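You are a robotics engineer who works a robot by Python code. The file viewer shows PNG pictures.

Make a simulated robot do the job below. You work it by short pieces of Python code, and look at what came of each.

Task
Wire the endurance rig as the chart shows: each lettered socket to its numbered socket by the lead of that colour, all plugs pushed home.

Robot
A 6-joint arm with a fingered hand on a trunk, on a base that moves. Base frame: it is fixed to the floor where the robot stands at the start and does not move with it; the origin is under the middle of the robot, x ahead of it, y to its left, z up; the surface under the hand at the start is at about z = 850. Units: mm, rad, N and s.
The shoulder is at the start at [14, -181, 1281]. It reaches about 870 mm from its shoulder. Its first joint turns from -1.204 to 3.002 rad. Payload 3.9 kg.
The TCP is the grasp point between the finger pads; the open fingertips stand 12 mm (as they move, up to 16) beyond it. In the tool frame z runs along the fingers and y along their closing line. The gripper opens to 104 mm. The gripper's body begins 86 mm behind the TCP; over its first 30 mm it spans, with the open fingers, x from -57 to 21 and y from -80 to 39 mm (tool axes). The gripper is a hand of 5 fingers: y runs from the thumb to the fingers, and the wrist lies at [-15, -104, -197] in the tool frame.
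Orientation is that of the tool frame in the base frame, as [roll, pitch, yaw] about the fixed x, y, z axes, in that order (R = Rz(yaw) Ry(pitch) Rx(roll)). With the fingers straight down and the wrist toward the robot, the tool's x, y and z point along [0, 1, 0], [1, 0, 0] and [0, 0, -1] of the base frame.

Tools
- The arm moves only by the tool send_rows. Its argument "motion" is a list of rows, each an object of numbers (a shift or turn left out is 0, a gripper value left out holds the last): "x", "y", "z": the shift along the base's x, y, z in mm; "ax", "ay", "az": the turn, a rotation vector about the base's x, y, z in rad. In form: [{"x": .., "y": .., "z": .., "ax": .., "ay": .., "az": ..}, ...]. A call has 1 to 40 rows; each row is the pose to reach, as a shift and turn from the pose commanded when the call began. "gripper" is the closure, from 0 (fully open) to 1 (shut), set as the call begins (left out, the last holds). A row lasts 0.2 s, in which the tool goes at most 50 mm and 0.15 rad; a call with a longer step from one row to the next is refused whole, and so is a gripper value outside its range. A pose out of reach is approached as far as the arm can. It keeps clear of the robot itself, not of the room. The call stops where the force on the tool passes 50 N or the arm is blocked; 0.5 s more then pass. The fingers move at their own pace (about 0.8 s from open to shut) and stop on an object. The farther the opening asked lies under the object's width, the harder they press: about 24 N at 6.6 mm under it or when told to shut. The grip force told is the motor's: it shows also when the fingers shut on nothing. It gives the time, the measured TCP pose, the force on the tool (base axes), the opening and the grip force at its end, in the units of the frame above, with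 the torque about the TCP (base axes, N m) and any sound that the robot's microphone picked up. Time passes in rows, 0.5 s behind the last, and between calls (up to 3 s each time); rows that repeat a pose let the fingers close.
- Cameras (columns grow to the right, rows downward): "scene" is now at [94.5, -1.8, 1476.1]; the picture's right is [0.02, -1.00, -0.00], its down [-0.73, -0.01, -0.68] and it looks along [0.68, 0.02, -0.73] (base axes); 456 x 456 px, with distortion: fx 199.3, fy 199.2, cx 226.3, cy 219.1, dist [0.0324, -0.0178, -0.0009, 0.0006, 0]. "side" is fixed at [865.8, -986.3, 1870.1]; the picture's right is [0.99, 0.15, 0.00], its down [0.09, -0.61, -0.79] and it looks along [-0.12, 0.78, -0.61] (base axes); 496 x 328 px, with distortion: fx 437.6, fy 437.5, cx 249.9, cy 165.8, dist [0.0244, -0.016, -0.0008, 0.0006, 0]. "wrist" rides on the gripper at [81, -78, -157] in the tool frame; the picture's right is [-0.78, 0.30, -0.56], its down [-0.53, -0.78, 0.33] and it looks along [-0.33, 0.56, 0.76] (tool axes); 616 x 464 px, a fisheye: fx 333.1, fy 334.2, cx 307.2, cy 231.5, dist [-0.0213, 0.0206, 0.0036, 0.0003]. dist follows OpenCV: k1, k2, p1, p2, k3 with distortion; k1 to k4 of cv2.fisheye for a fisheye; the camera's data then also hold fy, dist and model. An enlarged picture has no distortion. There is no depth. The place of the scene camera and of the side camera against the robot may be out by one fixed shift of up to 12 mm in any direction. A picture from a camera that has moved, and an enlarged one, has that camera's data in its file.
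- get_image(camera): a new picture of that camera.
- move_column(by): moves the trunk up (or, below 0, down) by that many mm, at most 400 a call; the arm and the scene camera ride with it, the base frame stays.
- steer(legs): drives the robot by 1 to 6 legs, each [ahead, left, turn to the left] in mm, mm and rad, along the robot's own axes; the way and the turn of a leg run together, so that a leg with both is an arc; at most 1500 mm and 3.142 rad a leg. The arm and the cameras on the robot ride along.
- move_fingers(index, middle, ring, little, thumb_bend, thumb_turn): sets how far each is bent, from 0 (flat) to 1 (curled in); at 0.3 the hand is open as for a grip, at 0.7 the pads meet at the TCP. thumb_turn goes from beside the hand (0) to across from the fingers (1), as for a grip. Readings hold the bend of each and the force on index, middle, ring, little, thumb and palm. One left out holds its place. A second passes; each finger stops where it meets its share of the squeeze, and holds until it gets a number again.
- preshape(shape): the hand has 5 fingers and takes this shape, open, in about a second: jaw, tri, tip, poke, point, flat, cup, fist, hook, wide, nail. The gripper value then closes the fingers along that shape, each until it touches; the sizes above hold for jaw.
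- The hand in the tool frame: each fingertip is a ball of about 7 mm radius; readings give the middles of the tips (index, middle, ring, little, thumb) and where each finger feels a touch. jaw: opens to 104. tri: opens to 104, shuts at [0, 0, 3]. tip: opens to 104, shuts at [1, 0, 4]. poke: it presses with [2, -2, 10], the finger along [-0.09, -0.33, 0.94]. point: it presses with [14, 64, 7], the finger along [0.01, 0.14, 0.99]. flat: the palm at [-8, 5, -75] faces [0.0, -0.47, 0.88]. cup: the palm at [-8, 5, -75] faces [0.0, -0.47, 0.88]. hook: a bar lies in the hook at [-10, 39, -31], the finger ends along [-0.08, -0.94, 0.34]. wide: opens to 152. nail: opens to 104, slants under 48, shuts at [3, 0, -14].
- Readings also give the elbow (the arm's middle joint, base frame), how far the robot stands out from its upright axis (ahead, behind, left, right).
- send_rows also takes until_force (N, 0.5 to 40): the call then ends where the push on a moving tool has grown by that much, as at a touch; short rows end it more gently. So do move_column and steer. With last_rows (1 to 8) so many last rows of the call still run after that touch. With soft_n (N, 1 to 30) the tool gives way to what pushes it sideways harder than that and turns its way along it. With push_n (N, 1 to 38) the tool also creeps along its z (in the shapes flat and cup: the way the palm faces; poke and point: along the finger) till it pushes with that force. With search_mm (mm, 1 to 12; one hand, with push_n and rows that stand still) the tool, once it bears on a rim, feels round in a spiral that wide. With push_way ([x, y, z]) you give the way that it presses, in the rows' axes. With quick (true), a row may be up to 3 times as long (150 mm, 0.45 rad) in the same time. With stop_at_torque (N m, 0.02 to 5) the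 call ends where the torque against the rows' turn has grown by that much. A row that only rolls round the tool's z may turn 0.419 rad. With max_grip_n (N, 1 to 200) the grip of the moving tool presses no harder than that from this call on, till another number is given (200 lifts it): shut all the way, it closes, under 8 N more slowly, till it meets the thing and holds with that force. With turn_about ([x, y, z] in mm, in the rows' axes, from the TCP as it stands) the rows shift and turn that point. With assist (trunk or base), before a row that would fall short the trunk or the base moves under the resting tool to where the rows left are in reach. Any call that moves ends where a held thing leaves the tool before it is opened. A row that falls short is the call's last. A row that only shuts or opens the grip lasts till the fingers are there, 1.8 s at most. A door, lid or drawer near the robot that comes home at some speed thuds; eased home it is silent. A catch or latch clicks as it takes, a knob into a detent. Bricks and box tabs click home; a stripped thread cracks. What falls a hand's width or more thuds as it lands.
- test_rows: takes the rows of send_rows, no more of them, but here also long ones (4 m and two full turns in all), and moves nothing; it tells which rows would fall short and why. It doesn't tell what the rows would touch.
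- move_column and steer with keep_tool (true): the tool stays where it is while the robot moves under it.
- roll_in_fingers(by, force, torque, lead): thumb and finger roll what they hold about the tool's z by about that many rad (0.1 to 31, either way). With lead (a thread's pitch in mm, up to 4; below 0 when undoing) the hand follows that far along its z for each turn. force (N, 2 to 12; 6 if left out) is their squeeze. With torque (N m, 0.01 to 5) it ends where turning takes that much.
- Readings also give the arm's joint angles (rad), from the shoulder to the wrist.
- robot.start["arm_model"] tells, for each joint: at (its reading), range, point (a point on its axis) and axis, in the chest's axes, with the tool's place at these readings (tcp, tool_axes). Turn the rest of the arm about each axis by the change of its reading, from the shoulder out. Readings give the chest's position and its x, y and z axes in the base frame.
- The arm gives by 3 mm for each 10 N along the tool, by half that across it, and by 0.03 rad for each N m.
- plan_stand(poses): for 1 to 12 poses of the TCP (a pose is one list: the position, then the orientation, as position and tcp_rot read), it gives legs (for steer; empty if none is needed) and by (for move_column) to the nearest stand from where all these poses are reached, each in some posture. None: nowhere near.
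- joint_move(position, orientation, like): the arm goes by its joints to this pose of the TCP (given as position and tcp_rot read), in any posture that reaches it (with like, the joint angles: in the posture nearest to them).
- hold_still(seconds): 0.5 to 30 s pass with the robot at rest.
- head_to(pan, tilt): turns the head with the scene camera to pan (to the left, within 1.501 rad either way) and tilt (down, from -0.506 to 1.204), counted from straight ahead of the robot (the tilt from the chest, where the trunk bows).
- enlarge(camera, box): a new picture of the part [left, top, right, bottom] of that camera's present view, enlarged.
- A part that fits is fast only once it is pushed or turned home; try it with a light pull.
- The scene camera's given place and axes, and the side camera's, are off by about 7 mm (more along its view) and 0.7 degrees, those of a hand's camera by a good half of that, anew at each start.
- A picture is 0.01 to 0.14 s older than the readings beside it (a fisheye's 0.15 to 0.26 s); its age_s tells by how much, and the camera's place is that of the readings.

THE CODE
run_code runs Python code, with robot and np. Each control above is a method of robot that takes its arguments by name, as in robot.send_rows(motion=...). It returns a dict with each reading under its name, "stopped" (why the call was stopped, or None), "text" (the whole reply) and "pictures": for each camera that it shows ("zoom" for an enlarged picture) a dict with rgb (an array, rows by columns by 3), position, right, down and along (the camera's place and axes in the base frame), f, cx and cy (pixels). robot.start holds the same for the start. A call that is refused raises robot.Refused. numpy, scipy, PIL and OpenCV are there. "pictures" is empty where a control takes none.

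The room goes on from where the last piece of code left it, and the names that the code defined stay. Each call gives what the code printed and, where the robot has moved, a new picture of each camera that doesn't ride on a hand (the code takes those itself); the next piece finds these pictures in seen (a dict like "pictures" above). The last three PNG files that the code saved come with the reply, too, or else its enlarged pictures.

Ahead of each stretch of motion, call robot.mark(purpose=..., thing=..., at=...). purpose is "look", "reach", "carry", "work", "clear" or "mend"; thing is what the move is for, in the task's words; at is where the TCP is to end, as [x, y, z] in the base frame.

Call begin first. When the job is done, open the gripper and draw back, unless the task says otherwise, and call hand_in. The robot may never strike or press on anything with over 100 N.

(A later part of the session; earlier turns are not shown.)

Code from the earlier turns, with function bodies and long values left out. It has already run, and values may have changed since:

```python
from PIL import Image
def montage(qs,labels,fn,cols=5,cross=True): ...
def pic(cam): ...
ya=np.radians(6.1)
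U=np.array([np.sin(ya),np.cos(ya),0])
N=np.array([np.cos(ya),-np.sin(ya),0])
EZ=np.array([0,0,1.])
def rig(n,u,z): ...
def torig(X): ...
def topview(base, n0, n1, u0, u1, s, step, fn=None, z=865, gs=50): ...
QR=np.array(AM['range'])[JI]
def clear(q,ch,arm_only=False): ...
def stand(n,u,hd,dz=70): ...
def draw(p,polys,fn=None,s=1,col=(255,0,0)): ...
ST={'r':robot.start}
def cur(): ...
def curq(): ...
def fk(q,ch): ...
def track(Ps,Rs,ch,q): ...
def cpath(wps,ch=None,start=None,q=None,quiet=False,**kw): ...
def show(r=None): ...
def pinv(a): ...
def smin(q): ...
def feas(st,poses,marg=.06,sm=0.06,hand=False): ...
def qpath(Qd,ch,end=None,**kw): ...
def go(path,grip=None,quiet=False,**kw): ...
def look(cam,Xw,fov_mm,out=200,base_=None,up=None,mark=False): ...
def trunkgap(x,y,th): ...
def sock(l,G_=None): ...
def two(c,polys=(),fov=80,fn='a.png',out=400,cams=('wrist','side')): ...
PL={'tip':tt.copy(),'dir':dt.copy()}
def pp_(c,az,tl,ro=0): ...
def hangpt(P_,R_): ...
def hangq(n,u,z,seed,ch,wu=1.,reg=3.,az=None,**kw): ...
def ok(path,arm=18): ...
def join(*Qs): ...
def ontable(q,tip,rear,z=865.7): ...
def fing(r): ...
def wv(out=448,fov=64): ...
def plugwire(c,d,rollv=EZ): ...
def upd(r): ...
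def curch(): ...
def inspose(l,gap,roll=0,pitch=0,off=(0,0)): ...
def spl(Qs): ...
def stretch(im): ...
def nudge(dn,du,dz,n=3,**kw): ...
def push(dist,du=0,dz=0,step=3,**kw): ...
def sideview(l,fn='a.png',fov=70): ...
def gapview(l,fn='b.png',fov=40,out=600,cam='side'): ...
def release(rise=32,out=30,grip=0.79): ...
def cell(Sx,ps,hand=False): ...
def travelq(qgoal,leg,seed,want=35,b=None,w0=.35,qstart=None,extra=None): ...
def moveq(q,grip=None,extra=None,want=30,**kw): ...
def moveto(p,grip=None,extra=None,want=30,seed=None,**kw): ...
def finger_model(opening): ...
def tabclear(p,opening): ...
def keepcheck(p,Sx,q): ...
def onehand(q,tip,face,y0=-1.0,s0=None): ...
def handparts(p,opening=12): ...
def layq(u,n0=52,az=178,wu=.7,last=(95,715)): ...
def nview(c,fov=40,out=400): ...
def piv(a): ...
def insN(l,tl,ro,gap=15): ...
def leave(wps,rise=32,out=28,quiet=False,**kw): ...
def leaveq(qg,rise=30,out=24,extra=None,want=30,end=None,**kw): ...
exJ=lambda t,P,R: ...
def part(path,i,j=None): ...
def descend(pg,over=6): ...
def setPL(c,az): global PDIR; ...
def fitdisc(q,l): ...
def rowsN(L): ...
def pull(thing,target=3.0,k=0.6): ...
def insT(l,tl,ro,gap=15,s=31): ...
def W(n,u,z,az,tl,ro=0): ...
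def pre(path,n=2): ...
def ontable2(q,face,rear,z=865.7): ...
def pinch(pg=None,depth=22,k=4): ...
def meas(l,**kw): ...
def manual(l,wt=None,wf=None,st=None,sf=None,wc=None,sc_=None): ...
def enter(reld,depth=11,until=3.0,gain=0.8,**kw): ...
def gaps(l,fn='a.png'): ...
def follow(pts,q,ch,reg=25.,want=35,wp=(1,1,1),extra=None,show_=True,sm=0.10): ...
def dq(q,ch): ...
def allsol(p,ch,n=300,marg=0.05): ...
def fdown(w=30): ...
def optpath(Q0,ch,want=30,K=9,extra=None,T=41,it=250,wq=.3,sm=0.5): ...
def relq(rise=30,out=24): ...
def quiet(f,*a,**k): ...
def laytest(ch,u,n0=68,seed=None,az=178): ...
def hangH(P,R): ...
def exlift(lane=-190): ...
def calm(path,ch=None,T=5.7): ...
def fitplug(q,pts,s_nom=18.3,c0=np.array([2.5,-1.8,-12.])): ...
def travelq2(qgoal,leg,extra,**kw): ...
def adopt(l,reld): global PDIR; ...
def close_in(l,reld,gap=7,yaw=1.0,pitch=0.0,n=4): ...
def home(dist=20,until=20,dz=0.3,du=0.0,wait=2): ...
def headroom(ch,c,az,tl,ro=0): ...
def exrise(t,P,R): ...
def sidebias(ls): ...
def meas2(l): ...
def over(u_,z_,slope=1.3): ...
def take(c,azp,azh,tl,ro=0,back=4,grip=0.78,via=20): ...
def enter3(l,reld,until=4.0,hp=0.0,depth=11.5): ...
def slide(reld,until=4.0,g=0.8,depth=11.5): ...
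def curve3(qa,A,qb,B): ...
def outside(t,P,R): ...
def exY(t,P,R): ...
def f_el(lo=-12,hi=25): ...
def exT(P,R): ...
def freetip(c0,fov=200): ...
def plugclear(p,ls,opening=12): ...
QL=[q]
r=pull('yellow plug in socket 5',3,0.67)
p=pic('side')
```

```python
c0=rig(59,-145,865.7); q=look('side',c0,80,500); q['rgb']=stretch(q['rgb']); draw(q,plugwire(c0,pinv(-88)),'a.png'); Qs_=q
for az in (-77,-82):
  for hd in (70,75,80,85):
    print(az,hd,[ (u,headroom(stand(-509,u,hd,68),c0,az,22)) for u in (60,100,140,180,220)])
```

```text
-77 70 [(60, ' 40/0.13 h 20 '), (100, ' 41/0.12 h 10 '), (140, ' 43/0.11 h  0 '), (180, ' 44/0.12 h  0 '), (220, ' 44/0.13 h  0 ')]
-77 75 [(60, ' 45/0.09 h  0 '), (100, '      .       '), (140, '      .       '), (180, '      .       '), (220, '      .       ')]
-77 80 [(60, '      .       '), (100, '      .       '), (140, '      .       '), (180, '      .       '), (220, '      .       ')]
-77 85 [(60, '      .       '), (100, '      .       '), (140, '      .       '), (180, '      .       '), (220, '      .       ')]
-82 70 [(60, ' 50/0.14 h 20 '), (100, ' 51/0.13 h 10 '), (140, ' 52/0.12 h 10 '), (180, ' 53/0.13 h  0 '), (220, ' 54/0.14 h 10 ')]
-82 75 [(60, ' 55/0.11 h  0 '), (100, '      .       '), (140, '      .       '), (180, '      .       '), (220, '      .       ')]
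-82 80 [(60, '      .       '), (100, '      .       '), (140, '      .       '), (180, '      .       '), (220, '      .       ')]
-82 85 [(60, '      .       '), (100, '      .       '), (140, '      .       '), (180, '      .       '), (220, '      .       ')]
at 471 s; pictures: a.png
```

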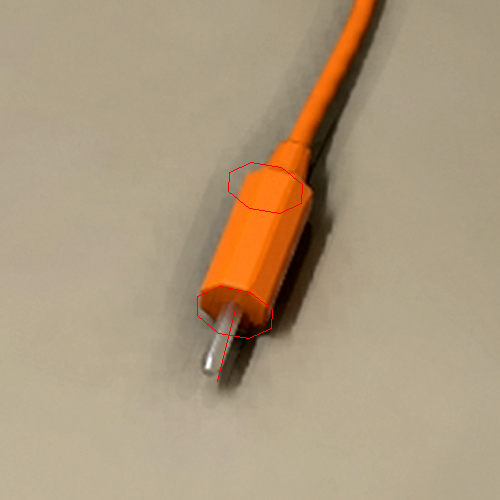

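```python
cO,azO=ontable(Qs_,(207,374),(299,143))
for az in (-85,-92):
  for hd in (55,60,65,70,75):
    print(az,hd,[ (u,headroom(stand(-512,u,hd,68),cO,az,25)) for u in (-60,-20,20,60,100)])
print([(hd,round(trunkgap(*rig(-512,20,0)[:2],np.radians(hd)-ya)[0])) for hd in (55,60,65,70,75,80)])
print(QR)
```

```text
len 49.6 centre [  60.  -144.1  865.7] az -94.3
-85 55 [(-60, '      .       '), (-20, '      .       '), (20, '      .       '), (60, '      .       '), (100, '      .       ')]
-85 60 [(-60, '      .       '), (-20, '      .       '), (20, '      .       '), (60, '      .       '), (100, ' 38/0.17 h 70 ')]
-85 65 [(-60, '      .       '), (-20, '      .       '), (20, ' 45/0.19 h 70 '), (60, ' 46/0.17 h 50 '), (100, ' 47/0.16 h 40 ')]
-85 70 [(-60, '      .       '), (-20, ' 49/0.19 h 60 '), (20, ' 50/0.17 h 40 '), (60, ' 51/0.15 h 30 '), (100, ' 52/0.14 h 20 ')]
-85 75 [(-60, ' 52/0.18 h 50 '), (-20, ' 53/0.16 h 30 '), (20, ' 54/0.14 h 20 '), (60, ' 56/0.13 h 10 '), (100, ' 57/0.13 h  0 ')]
-92 55 [(-60, '      .       '), (-20, '      .       '), (20, '      .       '), (60, '      .       '), (100, '      .       ')]
-92 60 [(-60, '      .       '), (-20, '      .       '), (20, '      .       '), (60, '      .       '), (100, ' 48/0.16 h 80 ')]
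-92 65 [(-60, '      .       '), (-20, '      .       '), (20, ' 55/0.18 h 80 '), (60, ' 56/0.17 h 60 '), (100, ' 57/0.15 h 50 ')]
-92 70 [(-60, ' 54/0.19 h 90 '), (-20, ' 55/0.18 h 60 '), (20, ' 55/0.17 h 50 '), (60, ' 56/0.15 h 40 '), (100, ' 57/0.14 h 30 ')]
-92 75 [(-60, ' 54/0.17 h 50 '), (-20, ' 55/0.16 h 40 '), (20, ' 56/0.15 h 30 '), (60, ' 56/0.14 h 20 '), (100, ' 57/0.14 h 10 ')]
[(55, 1), (60, 7), (65, 14), (70, 21), (75, 21), (80, 21)]
[[-1.15  2.97]
 [-0.4   2.57]
 [ 0.03  2.51]
 [-2.86  2.86]
 [-2.01  2.01]
 [-3.    3.  ]]
at 471 s; pictures: none, as the robot has not moved
```

```python
for S in ((-509,18,76),(-510,18,70),(-510,-20,70),(-510,-40,72),(-510,-60,74)):
    c=stand(*S,68)
    for az in (-94,-104):
        p_=pp_(cO+2.5*EZ,az,25); cc,qq=feas(c,[p_],sm=0.0); print(S,az,cc.round(0),qq[0].round(2),headroom(c,cO,az,25))
print('F')
for hd in (70,73,76,80):
    print(hd,[(u,cell((-510,u,hd,68),[insT('F',26,7,gap=15,s=33),insT('F',26,7,gap=-15,s=33)])) for u in (-60,-30,0,30,60,90)])
print('4')
for hd in (70,73,76,80):
    print(hd,[(u,cell((-510,u,hd,68),[insT('4',28,2,gap=15,s=33),insT('4',28,2,gap=-15,s=33)])) for u in (-60,-30,0,30,60,90)])
print('pick at 190')
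for hd in (70,73,76,80):
    print(hd,[(u,headroom(stand(-510,u,hd,68),rig(80,190,865.7),180,28)) for u in (-60,-30,0,30,60,90)])
```

```text
(-509, 18, 76) -94 [54.] [-0.76  1.27  1.21  1.89 -1.49 -2.22]  53/0.14 h 20 
(-509, 18, 76) -104 [43.] [-0.72  1.24  1.1   1.97 -1.52 -2.18]  42/0.14 h 30 
(-510, 18, 70) -94 [53.] [-0.44  1.14  1.19  1.59 -1.72 -2.17]  53/0.16 h 50 
(-510, 18, 70) -104 [42.] [-0.41  1.14  1.09  1.68 -1.72 -2.11]  41/0.16 h 50 
(-510, -20, 70) -94 [52.] [-0.3   1.07  1.19  1.49 -1.82 -2.11]  52/0.18 h 60 
(-510, -20, 70) -104 [41.] [-0.29  1.08  1.1   1.6  -1.79 -2.04]  41/0.17 h 70 
(-510, -40, 72) -94 [52.] [-0.32  1.08  1.2   1.54 -1.79 -2.08]  52/0.18 h 60 
(-510, -40, 72) -104 [41.] [-0.31  1.1   1.12  1.64 -1.76 -2.01]  41/0.17 h 60 
(-510, -60, 74) -94 [52.] [-0.34  1.09  1.2   1.57 -1.77 -2.05]  52/0.18 h 60 
(-510, -60, 74) -104 [41.] [-0.34  1.11  1.12  1.68 -1.74 -1.98]  40/0.17 h 60 
F
70 [(-60, '-13/0.27'), (-30, '-14/0.28'), (0, ' -4/0.27'), (30, ' 16/0.25'), (60, ' 45/0.19'), (90, ' 70/0.10')]
73 [(-60, ' -8/0.27'), (-30, '  1/0.27'), (0, ' 20/0.25'), (30, ' 49/0.19'), (60, ' 70/0.10'), (90, '     .  ')]
76 [(-60, '  5/0.26'), (-30, ' 24/0.24'), (0, ' 52/0.19'), (30, ' 70/0.10'), (60, '     .  '), (90, '     .  ')]
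80 [(-60, ' 35/0.23'), (-30, ' 67/0.17'), (0, ' 70/0.06'), (30, '     .  '), (60, '     .  '), (90, '     .  ')]
4
70 [(-60, ' 28/0.26'), (-30, ' 37/0.25'), (0, ' 48/0.24'), (30, ' 50/0.20'), (60, ' 50/0.14'), (90, ' 50/0.09')]
73 [(-60, ' 43/0.25'), (-30, ' 50/0.23'), (0, ' 50/0.20'), (30, ' 50/0.14'), (60, ' 50/0.09'), (90, '     .  ')]
76 [(-60, ' 50/0.23'), (-30, ' 50/0.19'), (0, ' 50/0.14'), (30, ' 50/0.08'), (60, '     .  '), (90, '     .  ')]
80 [(-60, ' 50/0.18'), (-30, ' 50/0.12'), (0, '     .  '), (30, '     .  '), (60, '     .  '), (90, '     .  ')]
pick at 190
70 [(-60, '-14/0.11 h120 '), (-30, ' -9/0.15 h120 '), (0, ' -3/0.18 h120 '), (30, '  1/0.19 h120 '), (60, '  7/0.19 h120 '), (90, ' 14/0.19 h110 ')]
73 [(-60, ' -4/0.14 h120 '), (-30, '  2/0.17 h120 '), (0, '  9/0.18 h120 '), (30, ' 15/0.19 h120 '), (60, ' 23/0.19 h100 '), (90, ' 31/0.19 h 80 ')]
76 [(-60, '  6/0.15 h120 '), (-30, ' 15/0.18 h120 '), (0, ' 22/0.19 h120 '), (30, ' 30/0.19 h100 '), (60, ' 39/0.19 h 80 '), (90, ' 46/0.18 h 60 ')]
80 [(-60, ' 23/0.17 h120 '), (-30, ' 32/0.18 h120 '), (0, ' 41/0.18 h 90 '), (30, ' 45/0.18 h 60 '), (60, ' 46/0.17 h 40 '), (90, ' 48/0.17 h 30 ')]
at 471 s; pictures: none, as the robot has not moved
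```

```python
ch=curch()
for az,tl,ro in ((-94,25,0),(-100,25,0),(-100,28,0),(-100,25,5),(-100,25,-5)):
    p_=pp_(cO+2.5*EZ,az,tl,ro); cc,qq=feas(ch,[p_],sm=0.0); zs=np.arange(0,81,10); Q,E=track([p_[0]+EZ*z for z in zs],[p_[1]]*len(zs),ch,qq[0])
    print(az,tl,ro,cc)
    for z,q,e in list(zip(zs,Q,E))[::2]: print('  ',z,q.round(2),smin(q).round(2),round(float(e),3),clear(q,ch))
```

```text
-94 25 0 [53.64]
   0 [-0.76  1.27  1.2   1.89 -1.5  -2.23] [0.14] 0.0 (16, 'table', 5)
   20 [-0.96  1.42  1.25  2.1  -1.38 -2.28] [0.1] 0.0 (36, 'table', 5)
   40 [-1.15  1.69  1.22  2.53 -1.24 -2.48] [0.01] 0.329 (45, 'rig', 5)
   60 [-1.11  1.63  1.26  2.36 -1.35 -2.35] [0.03] 0.99 (50, 'rig', 5)
   80 [-1.02  1.62  1.28  2.32 -1.37 -2.32] [0.03] 0.923 (37, 'rig', 5)
-100 25 0 [46.75]
   0 [-0.73  1.25  1.13  1.93 -1.52 -2.21] [0.14] 0.0 (16, 'table', 5)
   20 [-0.91  1.39  1.19  2.13 -1.42 -2.24] [0.11] 0.0 (36, 'table', 5)
   40 [-1.15  1.67  1.18  2.6  -1.26 -2.46] [0.02] 0.317 (49, 'rig', 5)
   60 [-1.13  1.61  1.2   2.43 -1.39 -2.33] [0.04] 0.941 (61, 'rig', 5)
   80 [-1.04  1.58  1.21  2.36 -1.43 -2.28] [0.05] 0.857 (53, 'rig', 5)
-100 28 0 [42.94]
   0 [-0.66  1.21  1.11  1.84 -1.59 -2.16] [0.15] 0.0 (13, 'table', 5)
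   20 [-0.82  1.33  1.18  2.02 -1.5  -2.17] [0.12] 0.0 (33, 'table', 5)
   40 [-1.06  1.52  1.22  2.29 -1.37 -2.26] [0.07] 0.0 (53, 'table', 5)
   60 [-1.15  1.65  1.21  2.44 -1.4  -2.3 ] [0.02] 1.004 (58, 'rig', 5)
   80 [-1.06  1.6   1.22  2.36 -1.43 -2.25] [0.04] 0.904 (51, 'rig', 5)
-100 25 5 [62.92]
   0 [-0.92  1.36  1.25  2.05 -1.31 -2.16] [0.12] 0.0 (14, 'table', 5)
   20 [-1.15  1.66  1.24  2.53 -1.13 -2.37] [0.02] 0.321 (46, 'rig', 5)
   40 [-1.15  1.63  1.24  2.41 -1.26 -2.28] [0.03] 0.987 (55, 'table', 5)
   60 [-1.08  1.61  1.26  2.36 -1.29 -2.24] [0.04] 0.932 (49, 'rig', 5)
   80 [-1.    1.62  1.26  2.36 -1.31 -2.24] [0.03] 0.922 (43, 'rig', 5)
-100 25 -5 [30.91]
   0 [-0.55  1.16  0.99  1.82 -1.71 -2.28] [0.14] 0.0 (18, 'table', 5)
   20 [-0.7   1.27  1.07  1.98 -1.63 -2.27] [0.13] 0.0 (38, 'table', 5)
   40 [-0.88  1.4   1.13  2.18 -1.54 -2.31] [0.11] 0.0 (51, 'chart', 4)
   60 [-1.15  1.66  1.12  2.61 -1.39 -2.51] [0.02] 0.263 (52, 'rig', 5)
   80 [-1.11  1.61  1.15  2.47 -1.51 -2.39] [0.04] 0.898 (61, 'rig', 5)
at 471 s; pictures: none, as the robot has not moved
```

```python
ch=curch(); pp,R_=cur()
rel_=cpath([(pp+N*14+EZ*1,R_),(pp+N*40+EZ*14-U*2,R_),(pp+N*55+EZ*38-U*16,R_)],quiet=False,v=2,v0=2,v1=2)[2]
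azh=-98
pgO=pp_(cO+2.5*EZ-4*pinv(azO),azh,26,-1); qg=feas(ch,[pgO],sm=0.0)[1][0]; dq(qg,ch)
ph=pp_(cO+(2.5+28)*EZ-7*pinv(azO),azh,30,-3); qh=feas(ch,[ph],sm=0.0)[1][0]; dq(qh,ch)
Qg=follow([(66,-125,925),(72,-80,970),(80,0,1010),(80,100,1010)],qh,ch,reg=25,want=35)
```

```text
rows 39 arm 43 rig@0 | hand 14 bar@0 | marg 0.48 j3@38 | smin 0.12@38 | dq 0.02 | err 0.000 | q [-0.41  1.4   1.37  2.38 -0.83 -0.71]
[  60. -144.  854.] az  -92 el  -5 z [-0.1 -0.4 -0.9] [-0.67  1.22  1.12  1.86 -1.58 -2.2 ] (16, 'table', 5) [0.15]
[  59. -142.  883.] az  -92 el  -1 z [-0.1 -0.5 -0.9] [-0.7   1.28  1.15  1.92 -1.65 -2.16] (40, 'table', 5) [0.13]
[  66. -125.  925.] az  -89 el   2 z [-0.1 -0.5 -0.8] [-0.7   1.37  1.19  1.96 -1.76 -2.14] (53, 'chart', 4) [0.11]
[ 72. -80. 968.] az  -90 el   2 z [-0.2 -0.5 -0.8] [-0.57  1.41  1.18  2.02 -1.91 -2.05] (44, 'rig', 5) [0.1]
[  79.    2. 1004.] az -107 el   0 z [-0.3 -0.5 -0.8] [-0.35  1.43  1.13  2.16 -1.91 -1.73] (56, 'rig', 5) [0.1]
[  80.   99. 1010.] az -111 el -16 z [-0.2 -0.2 -1. ] [-0.17  1.41  1.18  2.2  -1.77 -1.71] (58, 'rig', 5) [0.11]
at 471 s; pictures: none, as the robot has not moved
```

```python
ex=lambda t,P,R:(np.maximum(np.minimum(945,880+(P[...,1]+140)*.8)-P[...,2],0)**2).sum(1)/30
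Qm=optpath(np.vstack([rel_[-1],Qg[::-1][1:],qh]),ch,want=35,K=7,extra=ex)
Qd=join(rel_,Qm[1:])
pth=ok(qpath(Qd,ch,end=ph,v=36,acc=6,v0=4,v1=6))
for q in pth[2][::2]: dq(q,ch)
```

```text
cost 4.6 94
rows 21 arm 43 rig@0 | hand 14 bar@0 | marg 0.33 j4@16 | smin 0.09@14 | dq 0.13 | err 0.000 | q [-0.7   1.28  1.15  1.92 -1.65 -2.16]
[ 11. 233. 905.] az -180 el  -2 z [-0.5  0.  -0.9] [-0.42  1.28  1.56  2.12 -0.69 -0.53] (14, 'bar', 5) [0.17]
[ 30. 233. 908.] az -180 el  -2 z [-0.5  0.  -0.9] [-0.35  1.25  1.48  2.11 -0.78 -0.55] (31, 'rig', 5) [0.18]
[ 60. 226. 930.] az -180 el  -2 z [-0.5  0.  -0.9] [-0.33  1.31  1.38  2.22 -0.85 -0.63] (66, 'rig', 5) [0.16]
[ 66. 196. 947.] az -174 el  -2 z [-0.5 -0.  -0.9] [-0.42  1.42  1.34  2.39 -0.93 -0.79] (72, 'rig', 5) [0.12]
[ 67. 142. 946.] az -160 el  -2 z [-0.4 -0.2 -0.9] [-0.45  1.45  1.27  2.38 -1.14 -1.  ] (65, 'rig', 5) [0.11]
[ 68.  86. 946.] az -146 el  -1 z [-0.4 -0.3 -0.9] [-0.49  1.46  1.22  2.35 -1.33 -1.21] (58, 'rig', 5) [0.1]
[ 70.  27. 945.] az -132 el   1 z [-0.3 -0.4 -0.9] [-0.54  1.46  1.17  2.3  -1.49 -1.43] (53, 'rig', 5) [0.09]
[ 74. -33. 948.] az -118 el   4 z [-0.3 -0.5 -0.8] [-0.6   1.45  1.14  2.22 -1.63 -1.66] (50, 'rig', 5) [0.09]
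[ 70. -89. 926.] az -105 el   3 z [-0.2 -0.5 -0.8] [-0.66  1.39  1.14  2.1  -1.68 -1.9 ] (50, 'chart', 4) [0.11]
[  63. -123.  896.] az  -97 el   0 z [-0.1 -0.5 -0.9] [-0.68  1.32  1.15  1.98 -1.66 -2.07] (48, 'chart', 4) [0.13]
[  59. -142.  883.] az  -92 el  -1 z [-0.1 -0.5 -0.9] [-0.7   1.28  1.15  1.92 -1.65 -2.16] (40, 'table', 5) [0.13]
at 471 s; pictures: none, as the robot has not moved
```

```python
robot.mark(purpose='clear',thing='yellow plug in socket 5',at=pth[0][5].tolist())
r=go(pre(part(pth,0,6),2),grip=0.85); fing(r)
robot.mark(purpose='reach',thing='orange lead',at=pgO[0].tolist())
r=go(part(pth,5),grip=0.78); fing(r)
robot.get_image(camera='wrist'); QQ=two(cO,plugwire(cO,pinv(azO)),80,'a.png',500)
q=look('side',rig(70,200,920),330,600); Image.fromarray(q['rgb']).save('b.png')
```

```text
t=473.8 rig [ 68.6 216.8 939.9] F(n,u,z) [-0.9 -0.4  1.7] w 16.2 g 0.0 q [-0.4   1.39  1.37  2.35 -0.82 -0.7 ] stop: None
  tips [3.6, 14.5, -13.7] [3.0, -16.2, -14.4] f 0.0 0.1 []
t=477.3 rig [  63.5 -143.2  882.8] F(n,u,z) [ 0.2 -0.6 -0.8] w 22.7 g 0.1 q [-0.67  1.27  1.13  1.9  -1.67 -2.17] stop: None
  tips [1.7, 18.5, -13.1] [2.8, -18.7, -14.8] f 0.0 0.0 []
at 477 s; pictures: scene, side, a.png, b.png
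```

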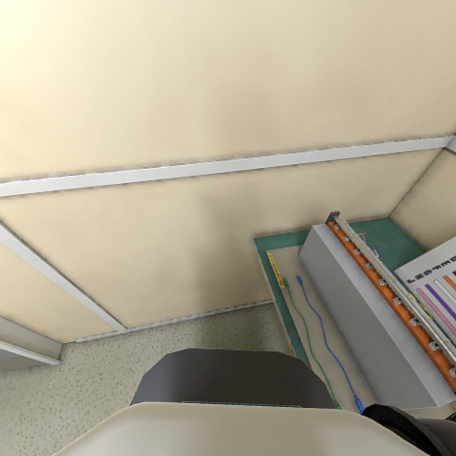

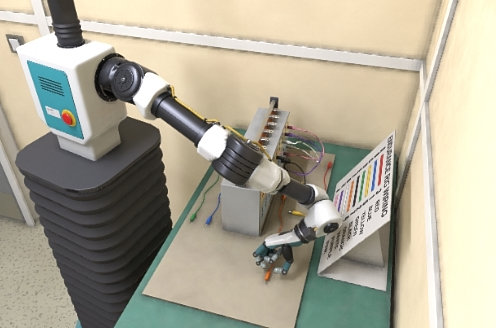

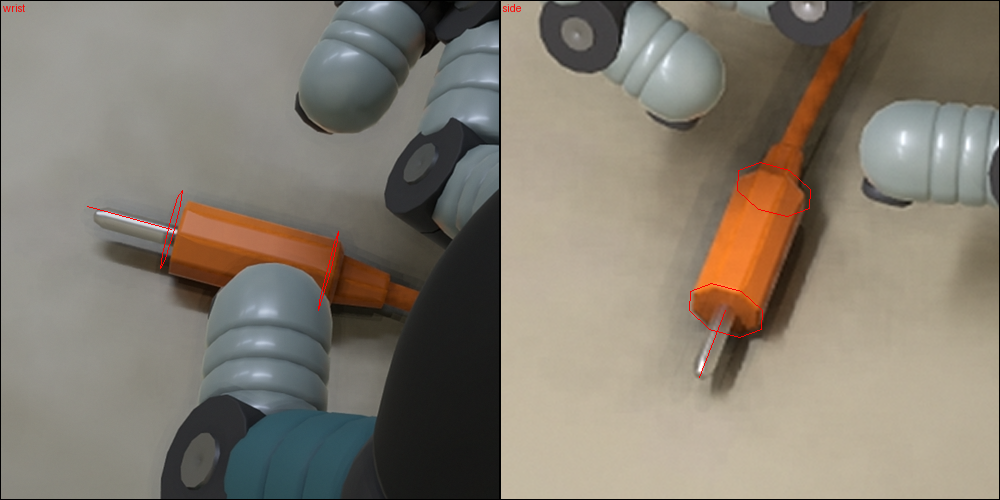

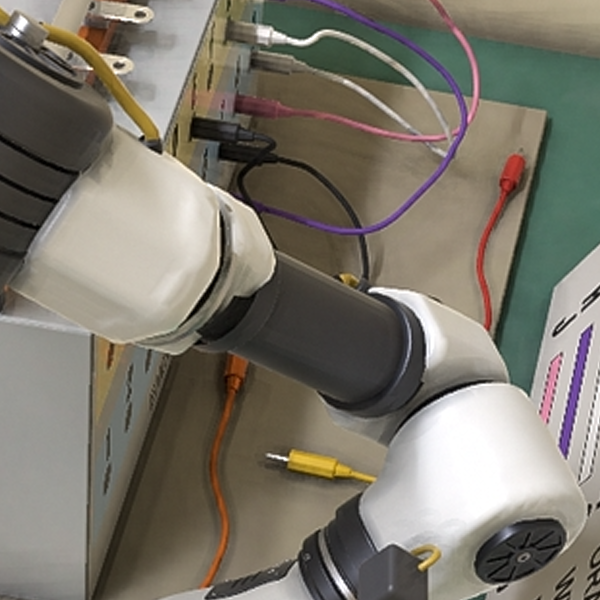

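```python
c,az=ontable(QQ[0],(94,216),(388,290))
q1=look('side',sock('E')+N*40-EZ*30,170,600); q2=look('scene',sock('E')+N*40-EZ*30,170,600)
Image.fromarray(np.hstack([stretch(q1['rgb']),q2['rgb']])).save('a.png')
p=pic('wrist'); Image.fromarray(p['rgb']).save('b.png')
```

```text
len 48.4 centre [  61.  -142.6  865.7] az -93.4
at 477 s; pictures: a.png, b.png
```

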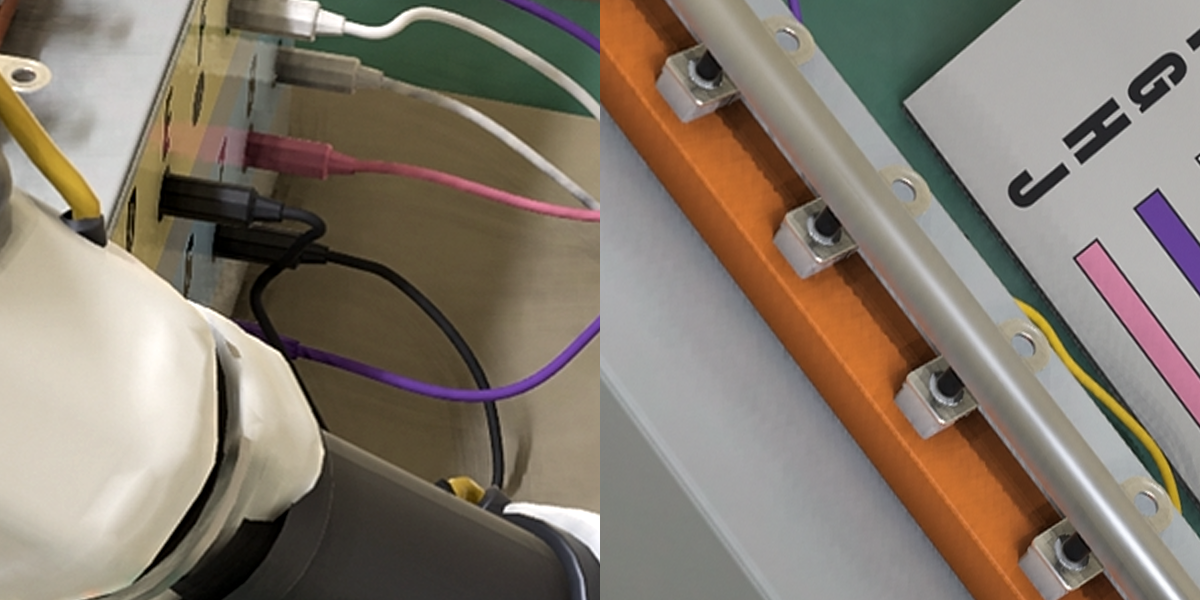

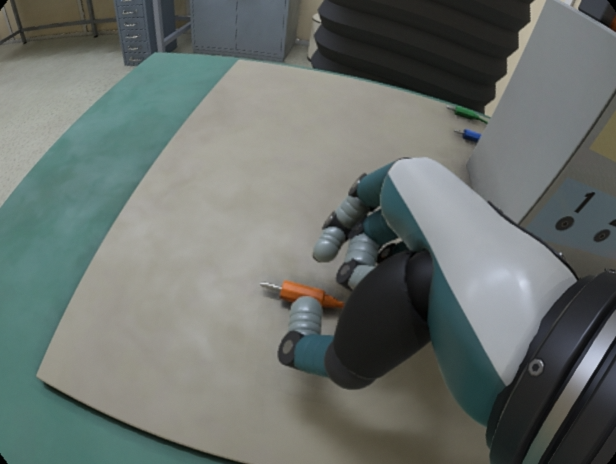

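```python
cO,azO=c,az
pg=pp_(cO+2.5*EZ-4.5*pinv(azO),-96,28,-1); print(headroom(curch(),cO-4.5*pinv(azO),-96,28,-1))
robot.mark(purpose='reach',thing='orange lead',at=pg[0].tolist())
r=pinch(pg); setPL(cO,azO)
robot.get_image(camera='wrist'); QQ=two(cO,plugwire(cO,pinv(azO)),80,'a.png',500)
```

```text
43/0.15 h 40 
t=479.8 rig [  60.  -144.5  853.1] F(n,u,z) [ 0.3 -0.6  1.8] w 22.8 g 0.1 q [-0.64  1.2   1.15  1.79 -1.61 -2.16] stop: stopped in row 10: the force on the tool changed by as much as was asked; the commanded pose now lies on the row's line, as far along as the tool got
tip heights [865.7  866.65]
t=482.5 rig [  60.4 -144.8  853.2] F(n,u,z) [-1.  -0.1  3.9] w 6.7 g 6.1 q [-0.62  1.19  1.14  1.78 -1.62 -2.17] stop: None
  tips [4.5, 8.8, -13.0] [2.8, -13.1, -16.5] f 7.7 7.8 ['touch: [[2.2, 5.7, -12.9], -, -, -, [2.1, -8.3, -13.1]]']
PL [27.7 -1.6  0.6] [ 0.88 -0.05  0.47] pinch from face 15.3 c [  1.9  -0.1 -13.2]
at 483 s; pictures: scene, side, a.png
```

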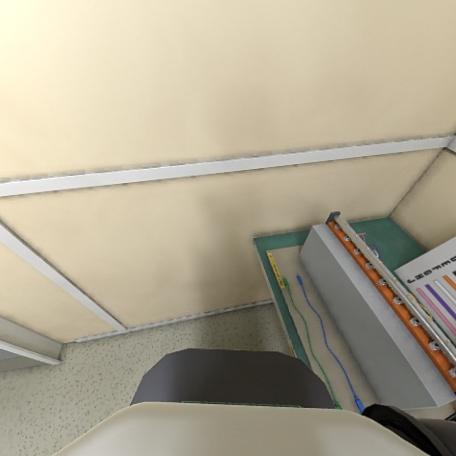

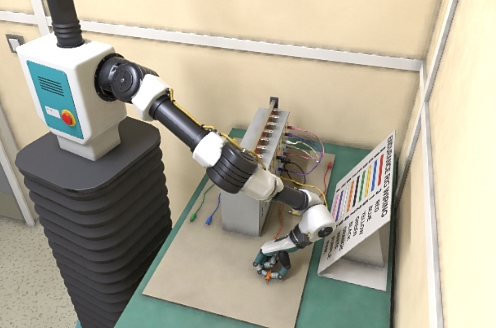

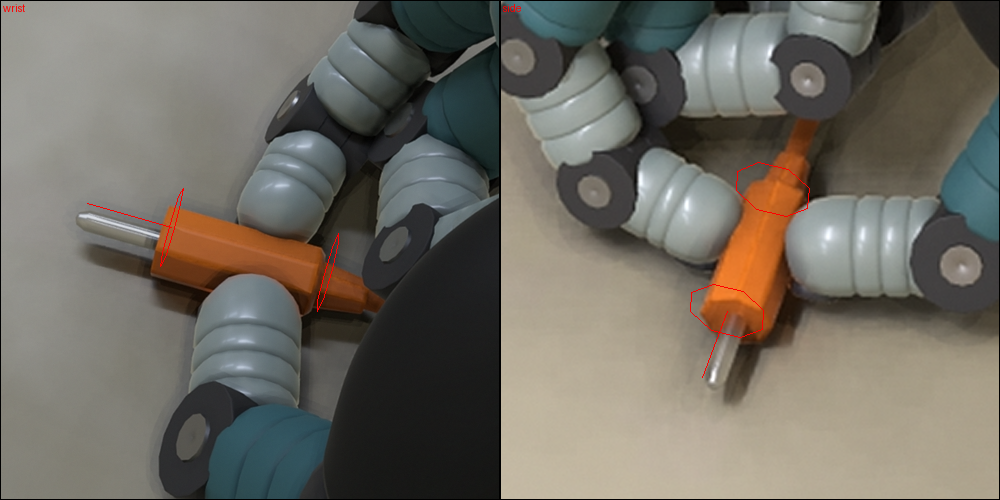

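```python
c,az=ontable(QQ[0],(76,219),(372,305)); setPL(c,az)
ch=curch(); print(laytest(ch,195,50,seed=QL[1])[:3])
Q1=follow([(62,-140,885),(68,-120,935),(72,-75,1005),(62,-5,1085),(45,85,1145)],curq(),ch,reg=25,want=35)
q=QL[1]; QH=[]
for n,u,z in ((45,195,880),(50,195,848),(100,195,795),(125,195,736)):
    q=hangq(n,u,z,q,ch,wu=1,az=182); QH.append(q)
```

```text
len 48.9 centre [  64.3 -143.7  865.7] az -93.6
PL [28.4 -4.9  0.9] [ 0.88 -0.05  0.47] pinch from face 16.2 c [  1.8  -3.5 -13.3]
([2, 0, 0, 0], np.float64(0.1), 97)
[  63. -140.  893.] az  -96 el   7 z [-0.1 -0.6 -0.8] [-0.68  1.29  1.19  1.87 -1.68 -2.04] (45, 'table', 5) [0.13]
[  68. -120.  935.] az  -92 el  10 z [-0.1 -0.6 -0.8] [-0.67  1.38  1.24  1.92 -1.79 -2.02] (53, 'rig', 5) [0.11]
[ 70. -73. 995.] az -118 el  22 z [-0.3 -0.7 -0.6] [-0.52  1.43  1.13  2.08 -1.92 -1.52] (52, 'rig', 5) [0.1]
[  56.    7. 1060.] az -169 el  36 z [-0.8 -0.5 -0.4] [-0.41  1.47  0.93  2.47 -1.94 -0.74] (48, 'chart', 4) [0.09]
[  44.   99. 1131.] az -177 el  47 z [-0.9 -0.2 -0.2] [-0.26  1.49  0.93  2.76 -1.93 -0.41] (66, 'chart', 4) [0.1]
hang [ 45. 195. 880.] tcp [  -6.  185. 1226.] az -177 el 28 [ 0.25  1.5   1.45  2.35 -1.9   0.21] (133, 'bar', 5) [0.1]
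hang [ 50. 195. 848.] tcp [  -1.  186. 1193.] az -178 el 27 [ 0.21  1.46  1.43  2.29 -1.88  0.17] (116, 'bar', 5) [0.12]
hang [100. 195. 795.] tcp [  47.  188. 1132.] az -179 el 19 [ 0.17  1.4   1.32  2.09 -1.78 -0.03] (119, 'bar', 5) [0.12]
hang [125. 195. 736.] tcp [  72.  189. 1068.] az -179 el 14 [ 0.13  1.31  1.26  1.94 -1.67 -0.18] (101, 'rig', 5) [0.14]
at 483 s; pictures: none, as the robot has not moved
```

```python
def exarc(Lx,r0=275,elmax=36):
    def f(t,P,R):
        hp,d,ex=hangH(P,R); el=np.degrees(np.arcsin(d[...,2])); dist=np.linalg.norm(ex-np.array(Lx),axis=-1)
        w=np.clip((0.8-t)/0.1,0,1)
        return (w*(np.maximum(dist-308,0)**2/20+np.maximum(r0-dist,0)**2/400)).sum(1)+(np.maximum(el-elmax,0)**2+np.maximum(-12-el,0)**2).sum(1)/40+(np.maximum(P[...,0]-85,0)**2).sum(1)/400
    return f
Qd=optpath(np.vstack([curq(),Q1[:4],QH[0]]),ch,want=35,K=9,extra=exarc((37,182,866)))
pth=ok(qpath(Qd,ch,v=32,acc=5,v0=4,v1=4))
for i in range(0,len(pth[2]),2):
    hp,d,ex=hangH(torig(pth[0][i]),pth[1][i]); print('%.0f'%np.linalg.norm(ex-[37,182,866]),end=' '); dq(pth[2][i],ch)
```

```text
cost 12.6 164
rows 28 arm 35 chart@13 | hand 12 table@0 | marg 0.10 j4@17 | smin 0.07@17 | dq 0.13 | err 0.000 | q [ 0.25  1.5   1.45  2.35 -1.9   0.21]
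304 [  60. -145.  853.] az  -94 el  -0 z [-0.1 -0.5 -0.9] [-0.62  1.19  1.14  1.78 -1.62 -2.17] (12, 'table', 5) [0.15]
300 [  61. -140.  861.] az  -97 el   2 z [-0.1 -0.5 -0.9] [-0.61  1.2   1.13  1.8  -1.64 -2.1 ] (18, 'table', 5) [0.15]
292 [  63. -131.  880.] az -104 el   6 z [-0.1 -0.5 -0.8] [-0.59  1.23  1.11  1.85 -1.69 -1.96] (31, 'table', 5) [0.14]
283 [  67. -117.  910.] az -115 el  13 z [-0.2 -0.6 -0.8] [-0.56  1.28  1.07  1.93 -1.74 -1.76] (38, 'chart', 4) [0.13]
275 [  69. -100.  939.] az -128 el  19 z [-0.3 -0.7 -0.7] [-0.52  1.32  1.02  2.01 -1.8  -1.52] (35, 'chart', 4) [0.12]
276 [ 73. -84. 974.] az -142 el  24 z [-0.5 -0.7 -0.6] [-0.49  1.37  0.97  2.1  -1.85 -1.28] (35, 'chart', 4) [0.1]
274 [  76.  -64. 1001.] az -157 el  28 z [-0.6 -0.6 -0.5] [-0.44  1.39  0.92  2.16 -1.89 -1.04] (35, 'chart', 4) [0.09]
273 [  81.  -36. 1030.] az -172 el  29 z [-0.7 -0.5 -0.4] [-0.4   1.43  0.86  2.26 -1.91 -0.8 ] (37, 'chart', 4) [0.08]
267 [  88.   14. 1066.] az  179 el  30 z [-0.8 -0.4 -0.4] [-0.31  1.48  0.86  2.34 -1.91 -0.6 ] (51, 'chart', 4) [0.07]
268 [  86.   67. 1100.] az  178 el  31 z [-0.8 -0.4 -0.4] [-0.16  1.49  0.91  2.37 -1.91 -0.43] (62, 'wall', 4) [0.08]
275 [  69.  119. 1130.] az  180 el  32 z [-0.8 -0.4 -0.4] [ 0.01  1.46  1.03  2.35 -1.91 -0.25] (76, 'wall', 4) [0.1]
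297 [  35.  156. 1164.] az -178 el  32 z [-0.8 -0.4 -0.4] [ 0.11  1.46  1.22  2.34 -1.91 -0.05] (107, 'wall', 4) [0.11]
332 [  13.  176. 1200.] az -178 el  30 z [-0.8 -0.5 -0.4] [ 0.2   1.48  1.35  2.35 -1.91  0.1 ] (130, 'bar', 5) [0.11]
354 [  -2.  184. 1221.] az -177 el  28 z [-0.7 -0.5 -0.4] [ 0.24  1.49  1.43  2.35 -1.9   0.19] (132, 'bar', 5) [0.1]
at 483 s; pictures: none, as the robot has not moved
```

```python
robot.mark(purpose='carry',thing='orange lead to socket F',at=pth[0][-1].tolist())
r=go(pre(pth,3),grip=1.0,max_grip_n=200); fing(r)
ims=[]
for i in range(3):
    H,_=hangpt(*fk(curq(),curch())); q=look('side',rig(*H[0])+EZ*30,240,400); q['rgb']=np.array(draw(q,[rig(*H[0]),rig(H[0][0],H[0][1],860)])); ims.append(q['rgb'])
Image.fromarray(np.hstack(ims)).save('a.png'); print(H)
pp,R_=cur(); c=pp+R_@(PL['tip']-27*PL['dir']); QQ=[wv(500,70), look('side',pp+R_@PL['c'],70,500)]
montage([dict(rgb=np.array(draw(q,plugwire(c,R_@PL['dir'])))) for q in QQ],['wrist','side'],'b.png',2)
```

```text
t=489.1 rig [  -5.5  187.8 1225.8] F(n,u,z) [ 0.5  0.2 -0.4] w 4.6 g 11.0 q [ 0.21  1.54  1.46  2.39 -1.87  0.18] stop: None
  tips [4.1, 7.5, -12.9] [4.4, -13.0, -14.7] f 10.2 9.6 ['touch: [[4.0, 4.2, -13.1], -, -, -, [2.7, -7.1, -12.7]]']
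[[ 45.14 197.56 880.19]]
at 494 s; pictures: scene, side, a.png, b.png
```

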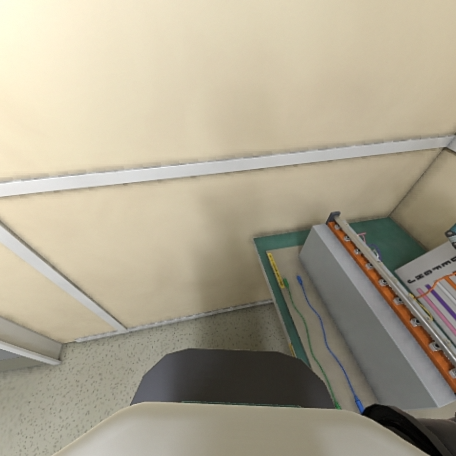

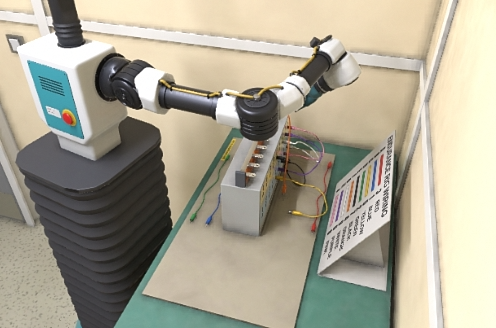

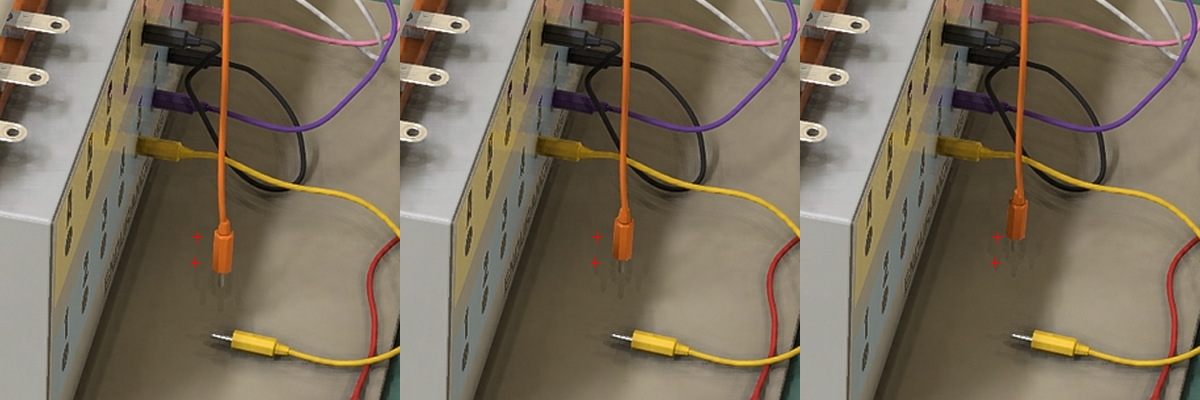

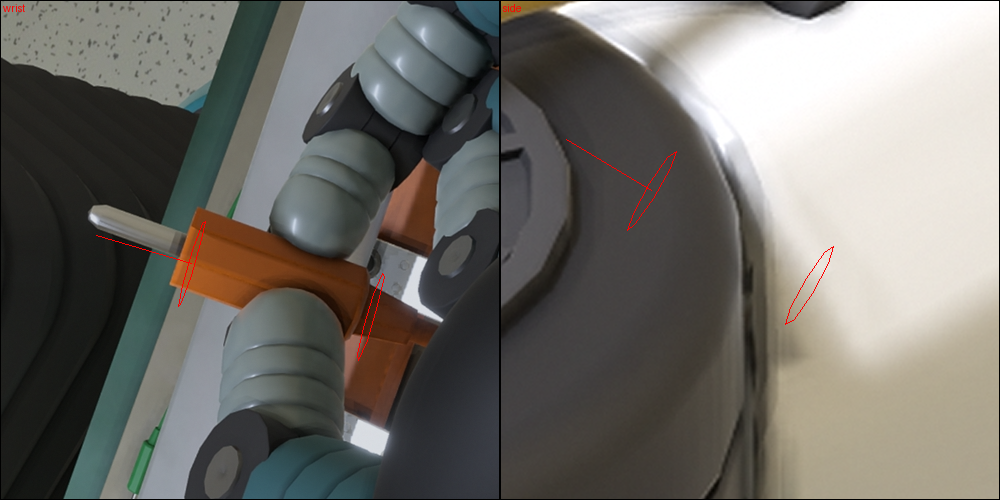

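```python
q=wv(600,64); Image.fromarray(stretch(q['rgb'])).save('b.png'); Qw=q
ims=[]
for i in range(3):
    H,_=hangpt(*fk(curq(),curch())); q=look('side',rig(*H[0])+EZ*30,240,400); q['rgb']=np.array(draw(q,[rig(*H[0]),rig(H[0][0],H[0][1],860)])); ims.append(q['rgb'])
Image.fromarray(np.hstack(ims)).save('a.png'); print(ST['r']['text'])
```

```text
clock: 489.1
position: [763.5, 139.8, 1225.8]
tcp_rot: [-2.308, -0.841, 2.641]
wrist_force: [0.5, 0.1, -0.4]
torque: [0.02, 0.0, -0.01]
grip_width: 4.6
grasp_force: 11.0
shape: nail
bend: [0.75, 1.0, 1.0, 1.0, 0.5, 1.0]
finger forces: [10.2, 0.1, 0.1, 0.0, 9.6, 0.0]
fingertips: [[4.1, 7.5, -12.9], [-9.8, -3.3, -58.0], [-24.7, -3.2, -65.8], [-37.1, -4.5, -70.3], [4.4, -13.0, -14.7]]
touch: [[4.0, 4.2, -13.1], -, -, -, [2.7, -7.1, -12.7]]
joint angles: [0.213, 1.536, 0.0, 1.457, 2.388, -1.869, 0.183]
elbow: [736.6, -114.3, 1345.3]
joints allow a turn about the tool's z of: [0.524, -0.349]
trunk travel left (down, up): [-452.0, 5.0]
robot x, y, heading: [245.1, 24.4, 1.22]
stands out: [379.0, 322.0, 284.0, 674.0]
chest position: [240.9, -7.2, 1347.9]
chest axes: [[0.3434, 0.9392, -0.0005], [-0.9392, 0.3434, 0.0046], [0.0045, -0.0011, 1.0]]
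head pan, tilt: [0.021, 0.803]
stops so far: 1
at 502 s; pictures: b.png, a.png
```

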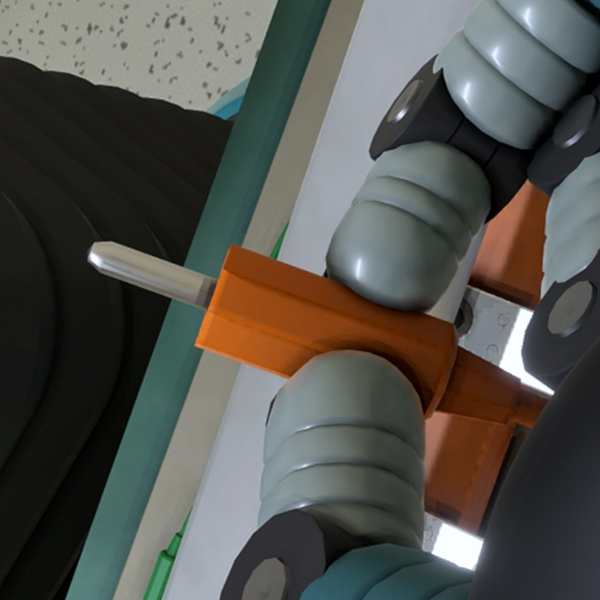

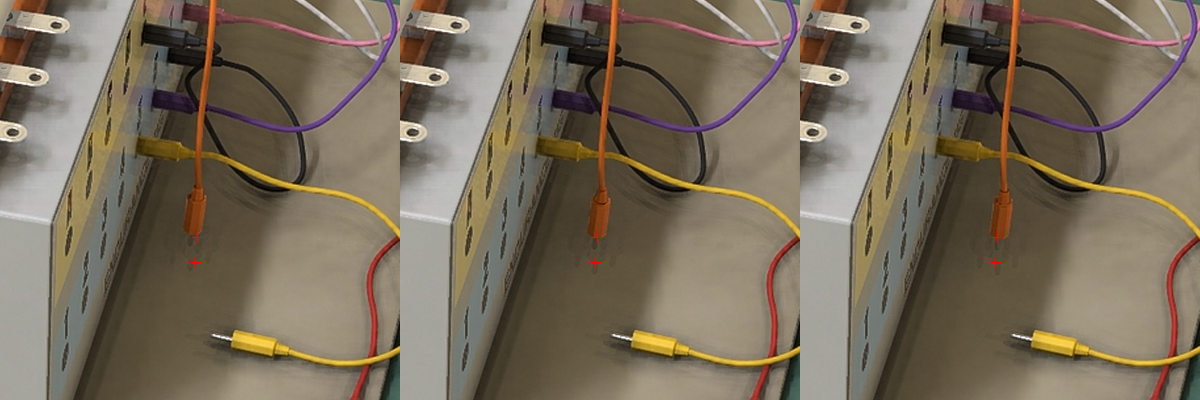

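```python
t_,d_=fitplug(Qw,{0:(88,253),14:(213,297),48:(521,405)},16.5)
ch=curch(); q=curq(); QL=[q]
for n,u,z in ((50,190,848),(100,190,795),(125,190,736)):
    q=hangq(n,u,z,q,ch,wu=1,az=182); QL.append(q)
pth=ok(qpath(spl(QL),ch,v=20,acc=3,v0=4,v1=5))
```

```text
tilt 25.6 yaw -0.8 from face 17.6 off [-1.3 -2.4] tip [31.  -3.5 -0.8] res [ 1.4  0.5  1.4  0.4 -2.9 -0.9 -0.4  0.3 -1.9 -3.7]
hang [ 50. 190. 848.] tcp [  -1.  180. 1192.] az -178 el 26 [ 0.17  1.5   1.47  2.3  -1.88  0.16] (114, 'bar', 5) [0.1]
hang [100. 190. 795.] tcp [  47.  182. 1132.] az -179 el 18 [ 0.13  1.43  1.36  2.1  -1.78 -0.02] (117, 'bar', 5) [0.11]
hang [125. 190. 736.] tcp [  72.  183. 1067.] az -179 el 13 [ 0.09  1.34  1.29  1.95 -1.67 -0.16] (99, 'rig', 5) [0.13]
rows 15 arm 111 bar@14 | hand 99 rig@14 | marg 0.13 j4@4 | smin 0.09@0 | dq 0.05 | err 0.000 | q [ 0.09  1.34  1.29  1.96 -1.67 -0.16]
at 502 s; pictures: none, as the robot has not moved
```

```python
PL['tip'],PL['dir']=t_,d_; PDIR=d_
robot.mark(purpose='carry',thing='orange lead, free end laid on the mat',at=pth[0][-1].tolist())
r=go(pth); fing(r)
q=look('side',rig(95,190,900),280,600); Image.fromarray(q['rgb']).save('a.png')
robot.get_image(camera='wrist'); p=pic('wrist'); Image.fromarray(p['rgb']).resize((1232,928),Image.BICUBIC).save('b.png')
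```

```text
t=506.0 rig [  72.5  180.7 1066.3] F(n,u,z) [-0.5 -0.7  0.3] w 4.5 g 10.7 q [ 0.09  1.34  1.29  1.95 -1.67 -0.16] stop: None
  tips [4.1, 7.5, -12.9] [2.9, -13.3, -15.1] f 10.2 10.0 ['touch: [[3.5, 4.2, -12.4], -, -, -, [2.9, -7.5, -12.9]]']
at 506 s; pictures: scene, side, a.png, b.png
```

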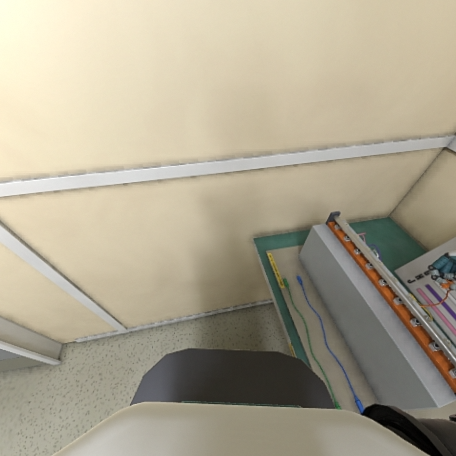

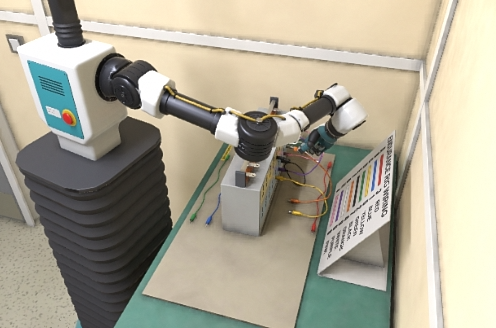

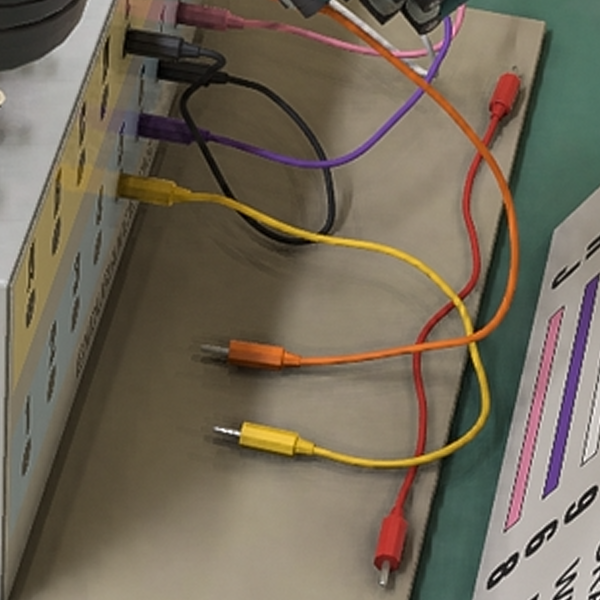

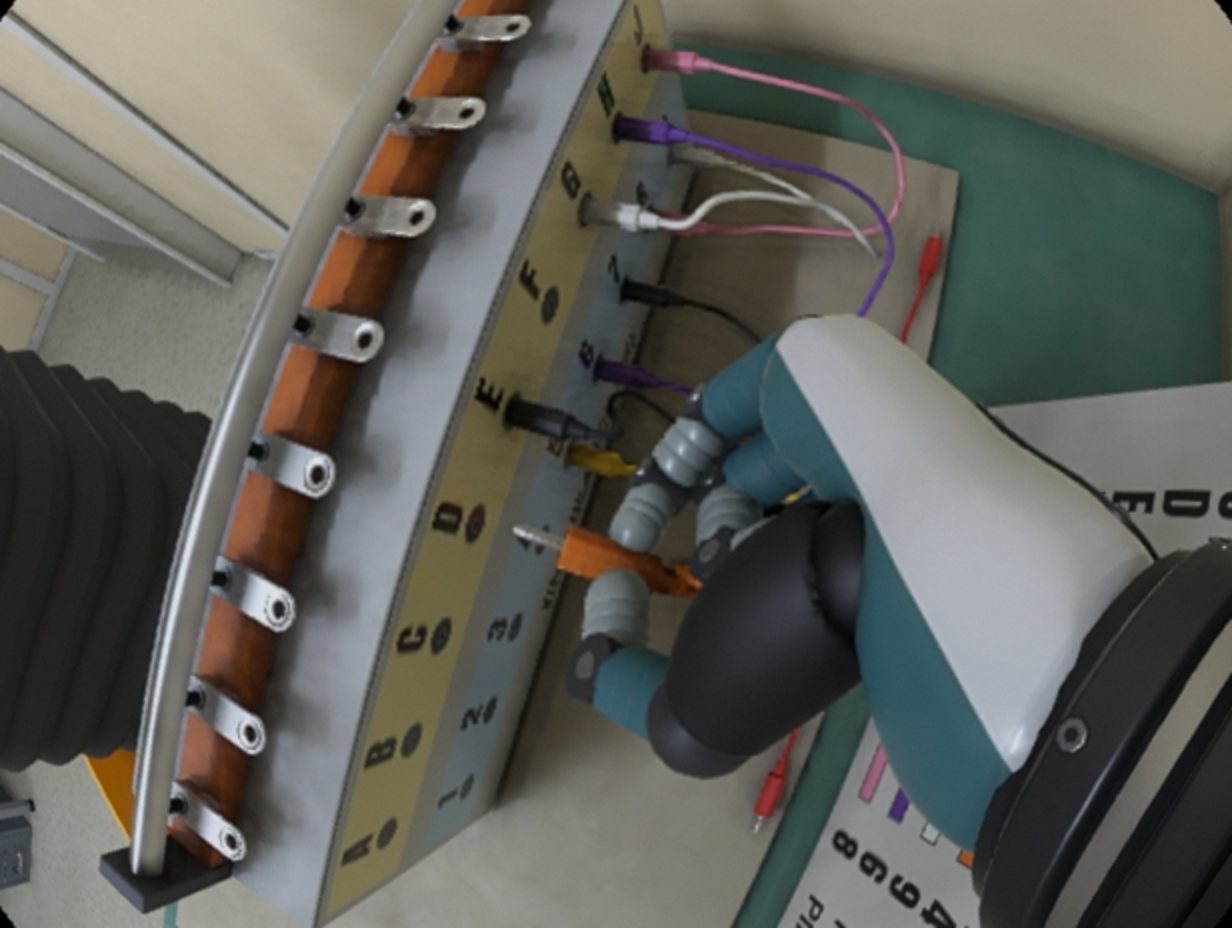

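```python
ch=curch()
for ro in (0,5,8,11,14,18):
    p_=inspose('F',13,ro,0); ph=(p_[0]-N*27,p_[1]); print(ro,cell(ch,[p_,ph]),plugclear(ph,['E','G']),handparts(ph)[0])
q=look('side',rig(72,187,866),70,500); Image.fromarray(q['rgb']).save('a.png'); Qs_=q
```

```text
0  64/0.09 {'E': (-0.8, [2.0, -36.0, -15.0]), 'G': (1.6, [3.0, 33.0, -26.0])} ([2.0, -36.0, -15.0], np.float64(7.6))
5  67/0.12 {'E': (-0.3, [2.0, -36.0, -15.0]), 'G': (-1.0, [3.0, 33.0, -26.0])} ([2.0, -36.0, -15.0], np.float64(7.6))
8  68/0.14 {'E': (0.3, [2.0, -36.0, -15.0]), 'G': (-2.3, [3.0, 33.0, -26.0])} ([2.0, -36.0, -15.0], np.float64(7.6))
11  60/0.16 {'E': (1.1, [2.0, -36.0, -15.0]), 'G': (-3.4, [4.0, 37.0, -33.0])} ([2.0, -36.0, -15.0], np.float64(7.6))
14  44/0.18 {'E': (2.1, [2.0, -36.0, -15.0]), 'G': (-5.5, [4.0, 37.0, -33.0])} ([2.0, -36.0, -15.0], np.float64(7.6))
18  23/0.20 {'E': (3.7, [2.0, -36.0, -15.0]), 'G': (-8.0, [4.0, 37.0, -33.0])} ([2.0, -36.0, -15.0], np.float64(7.6))
at 506 s; pictures: a.png
```

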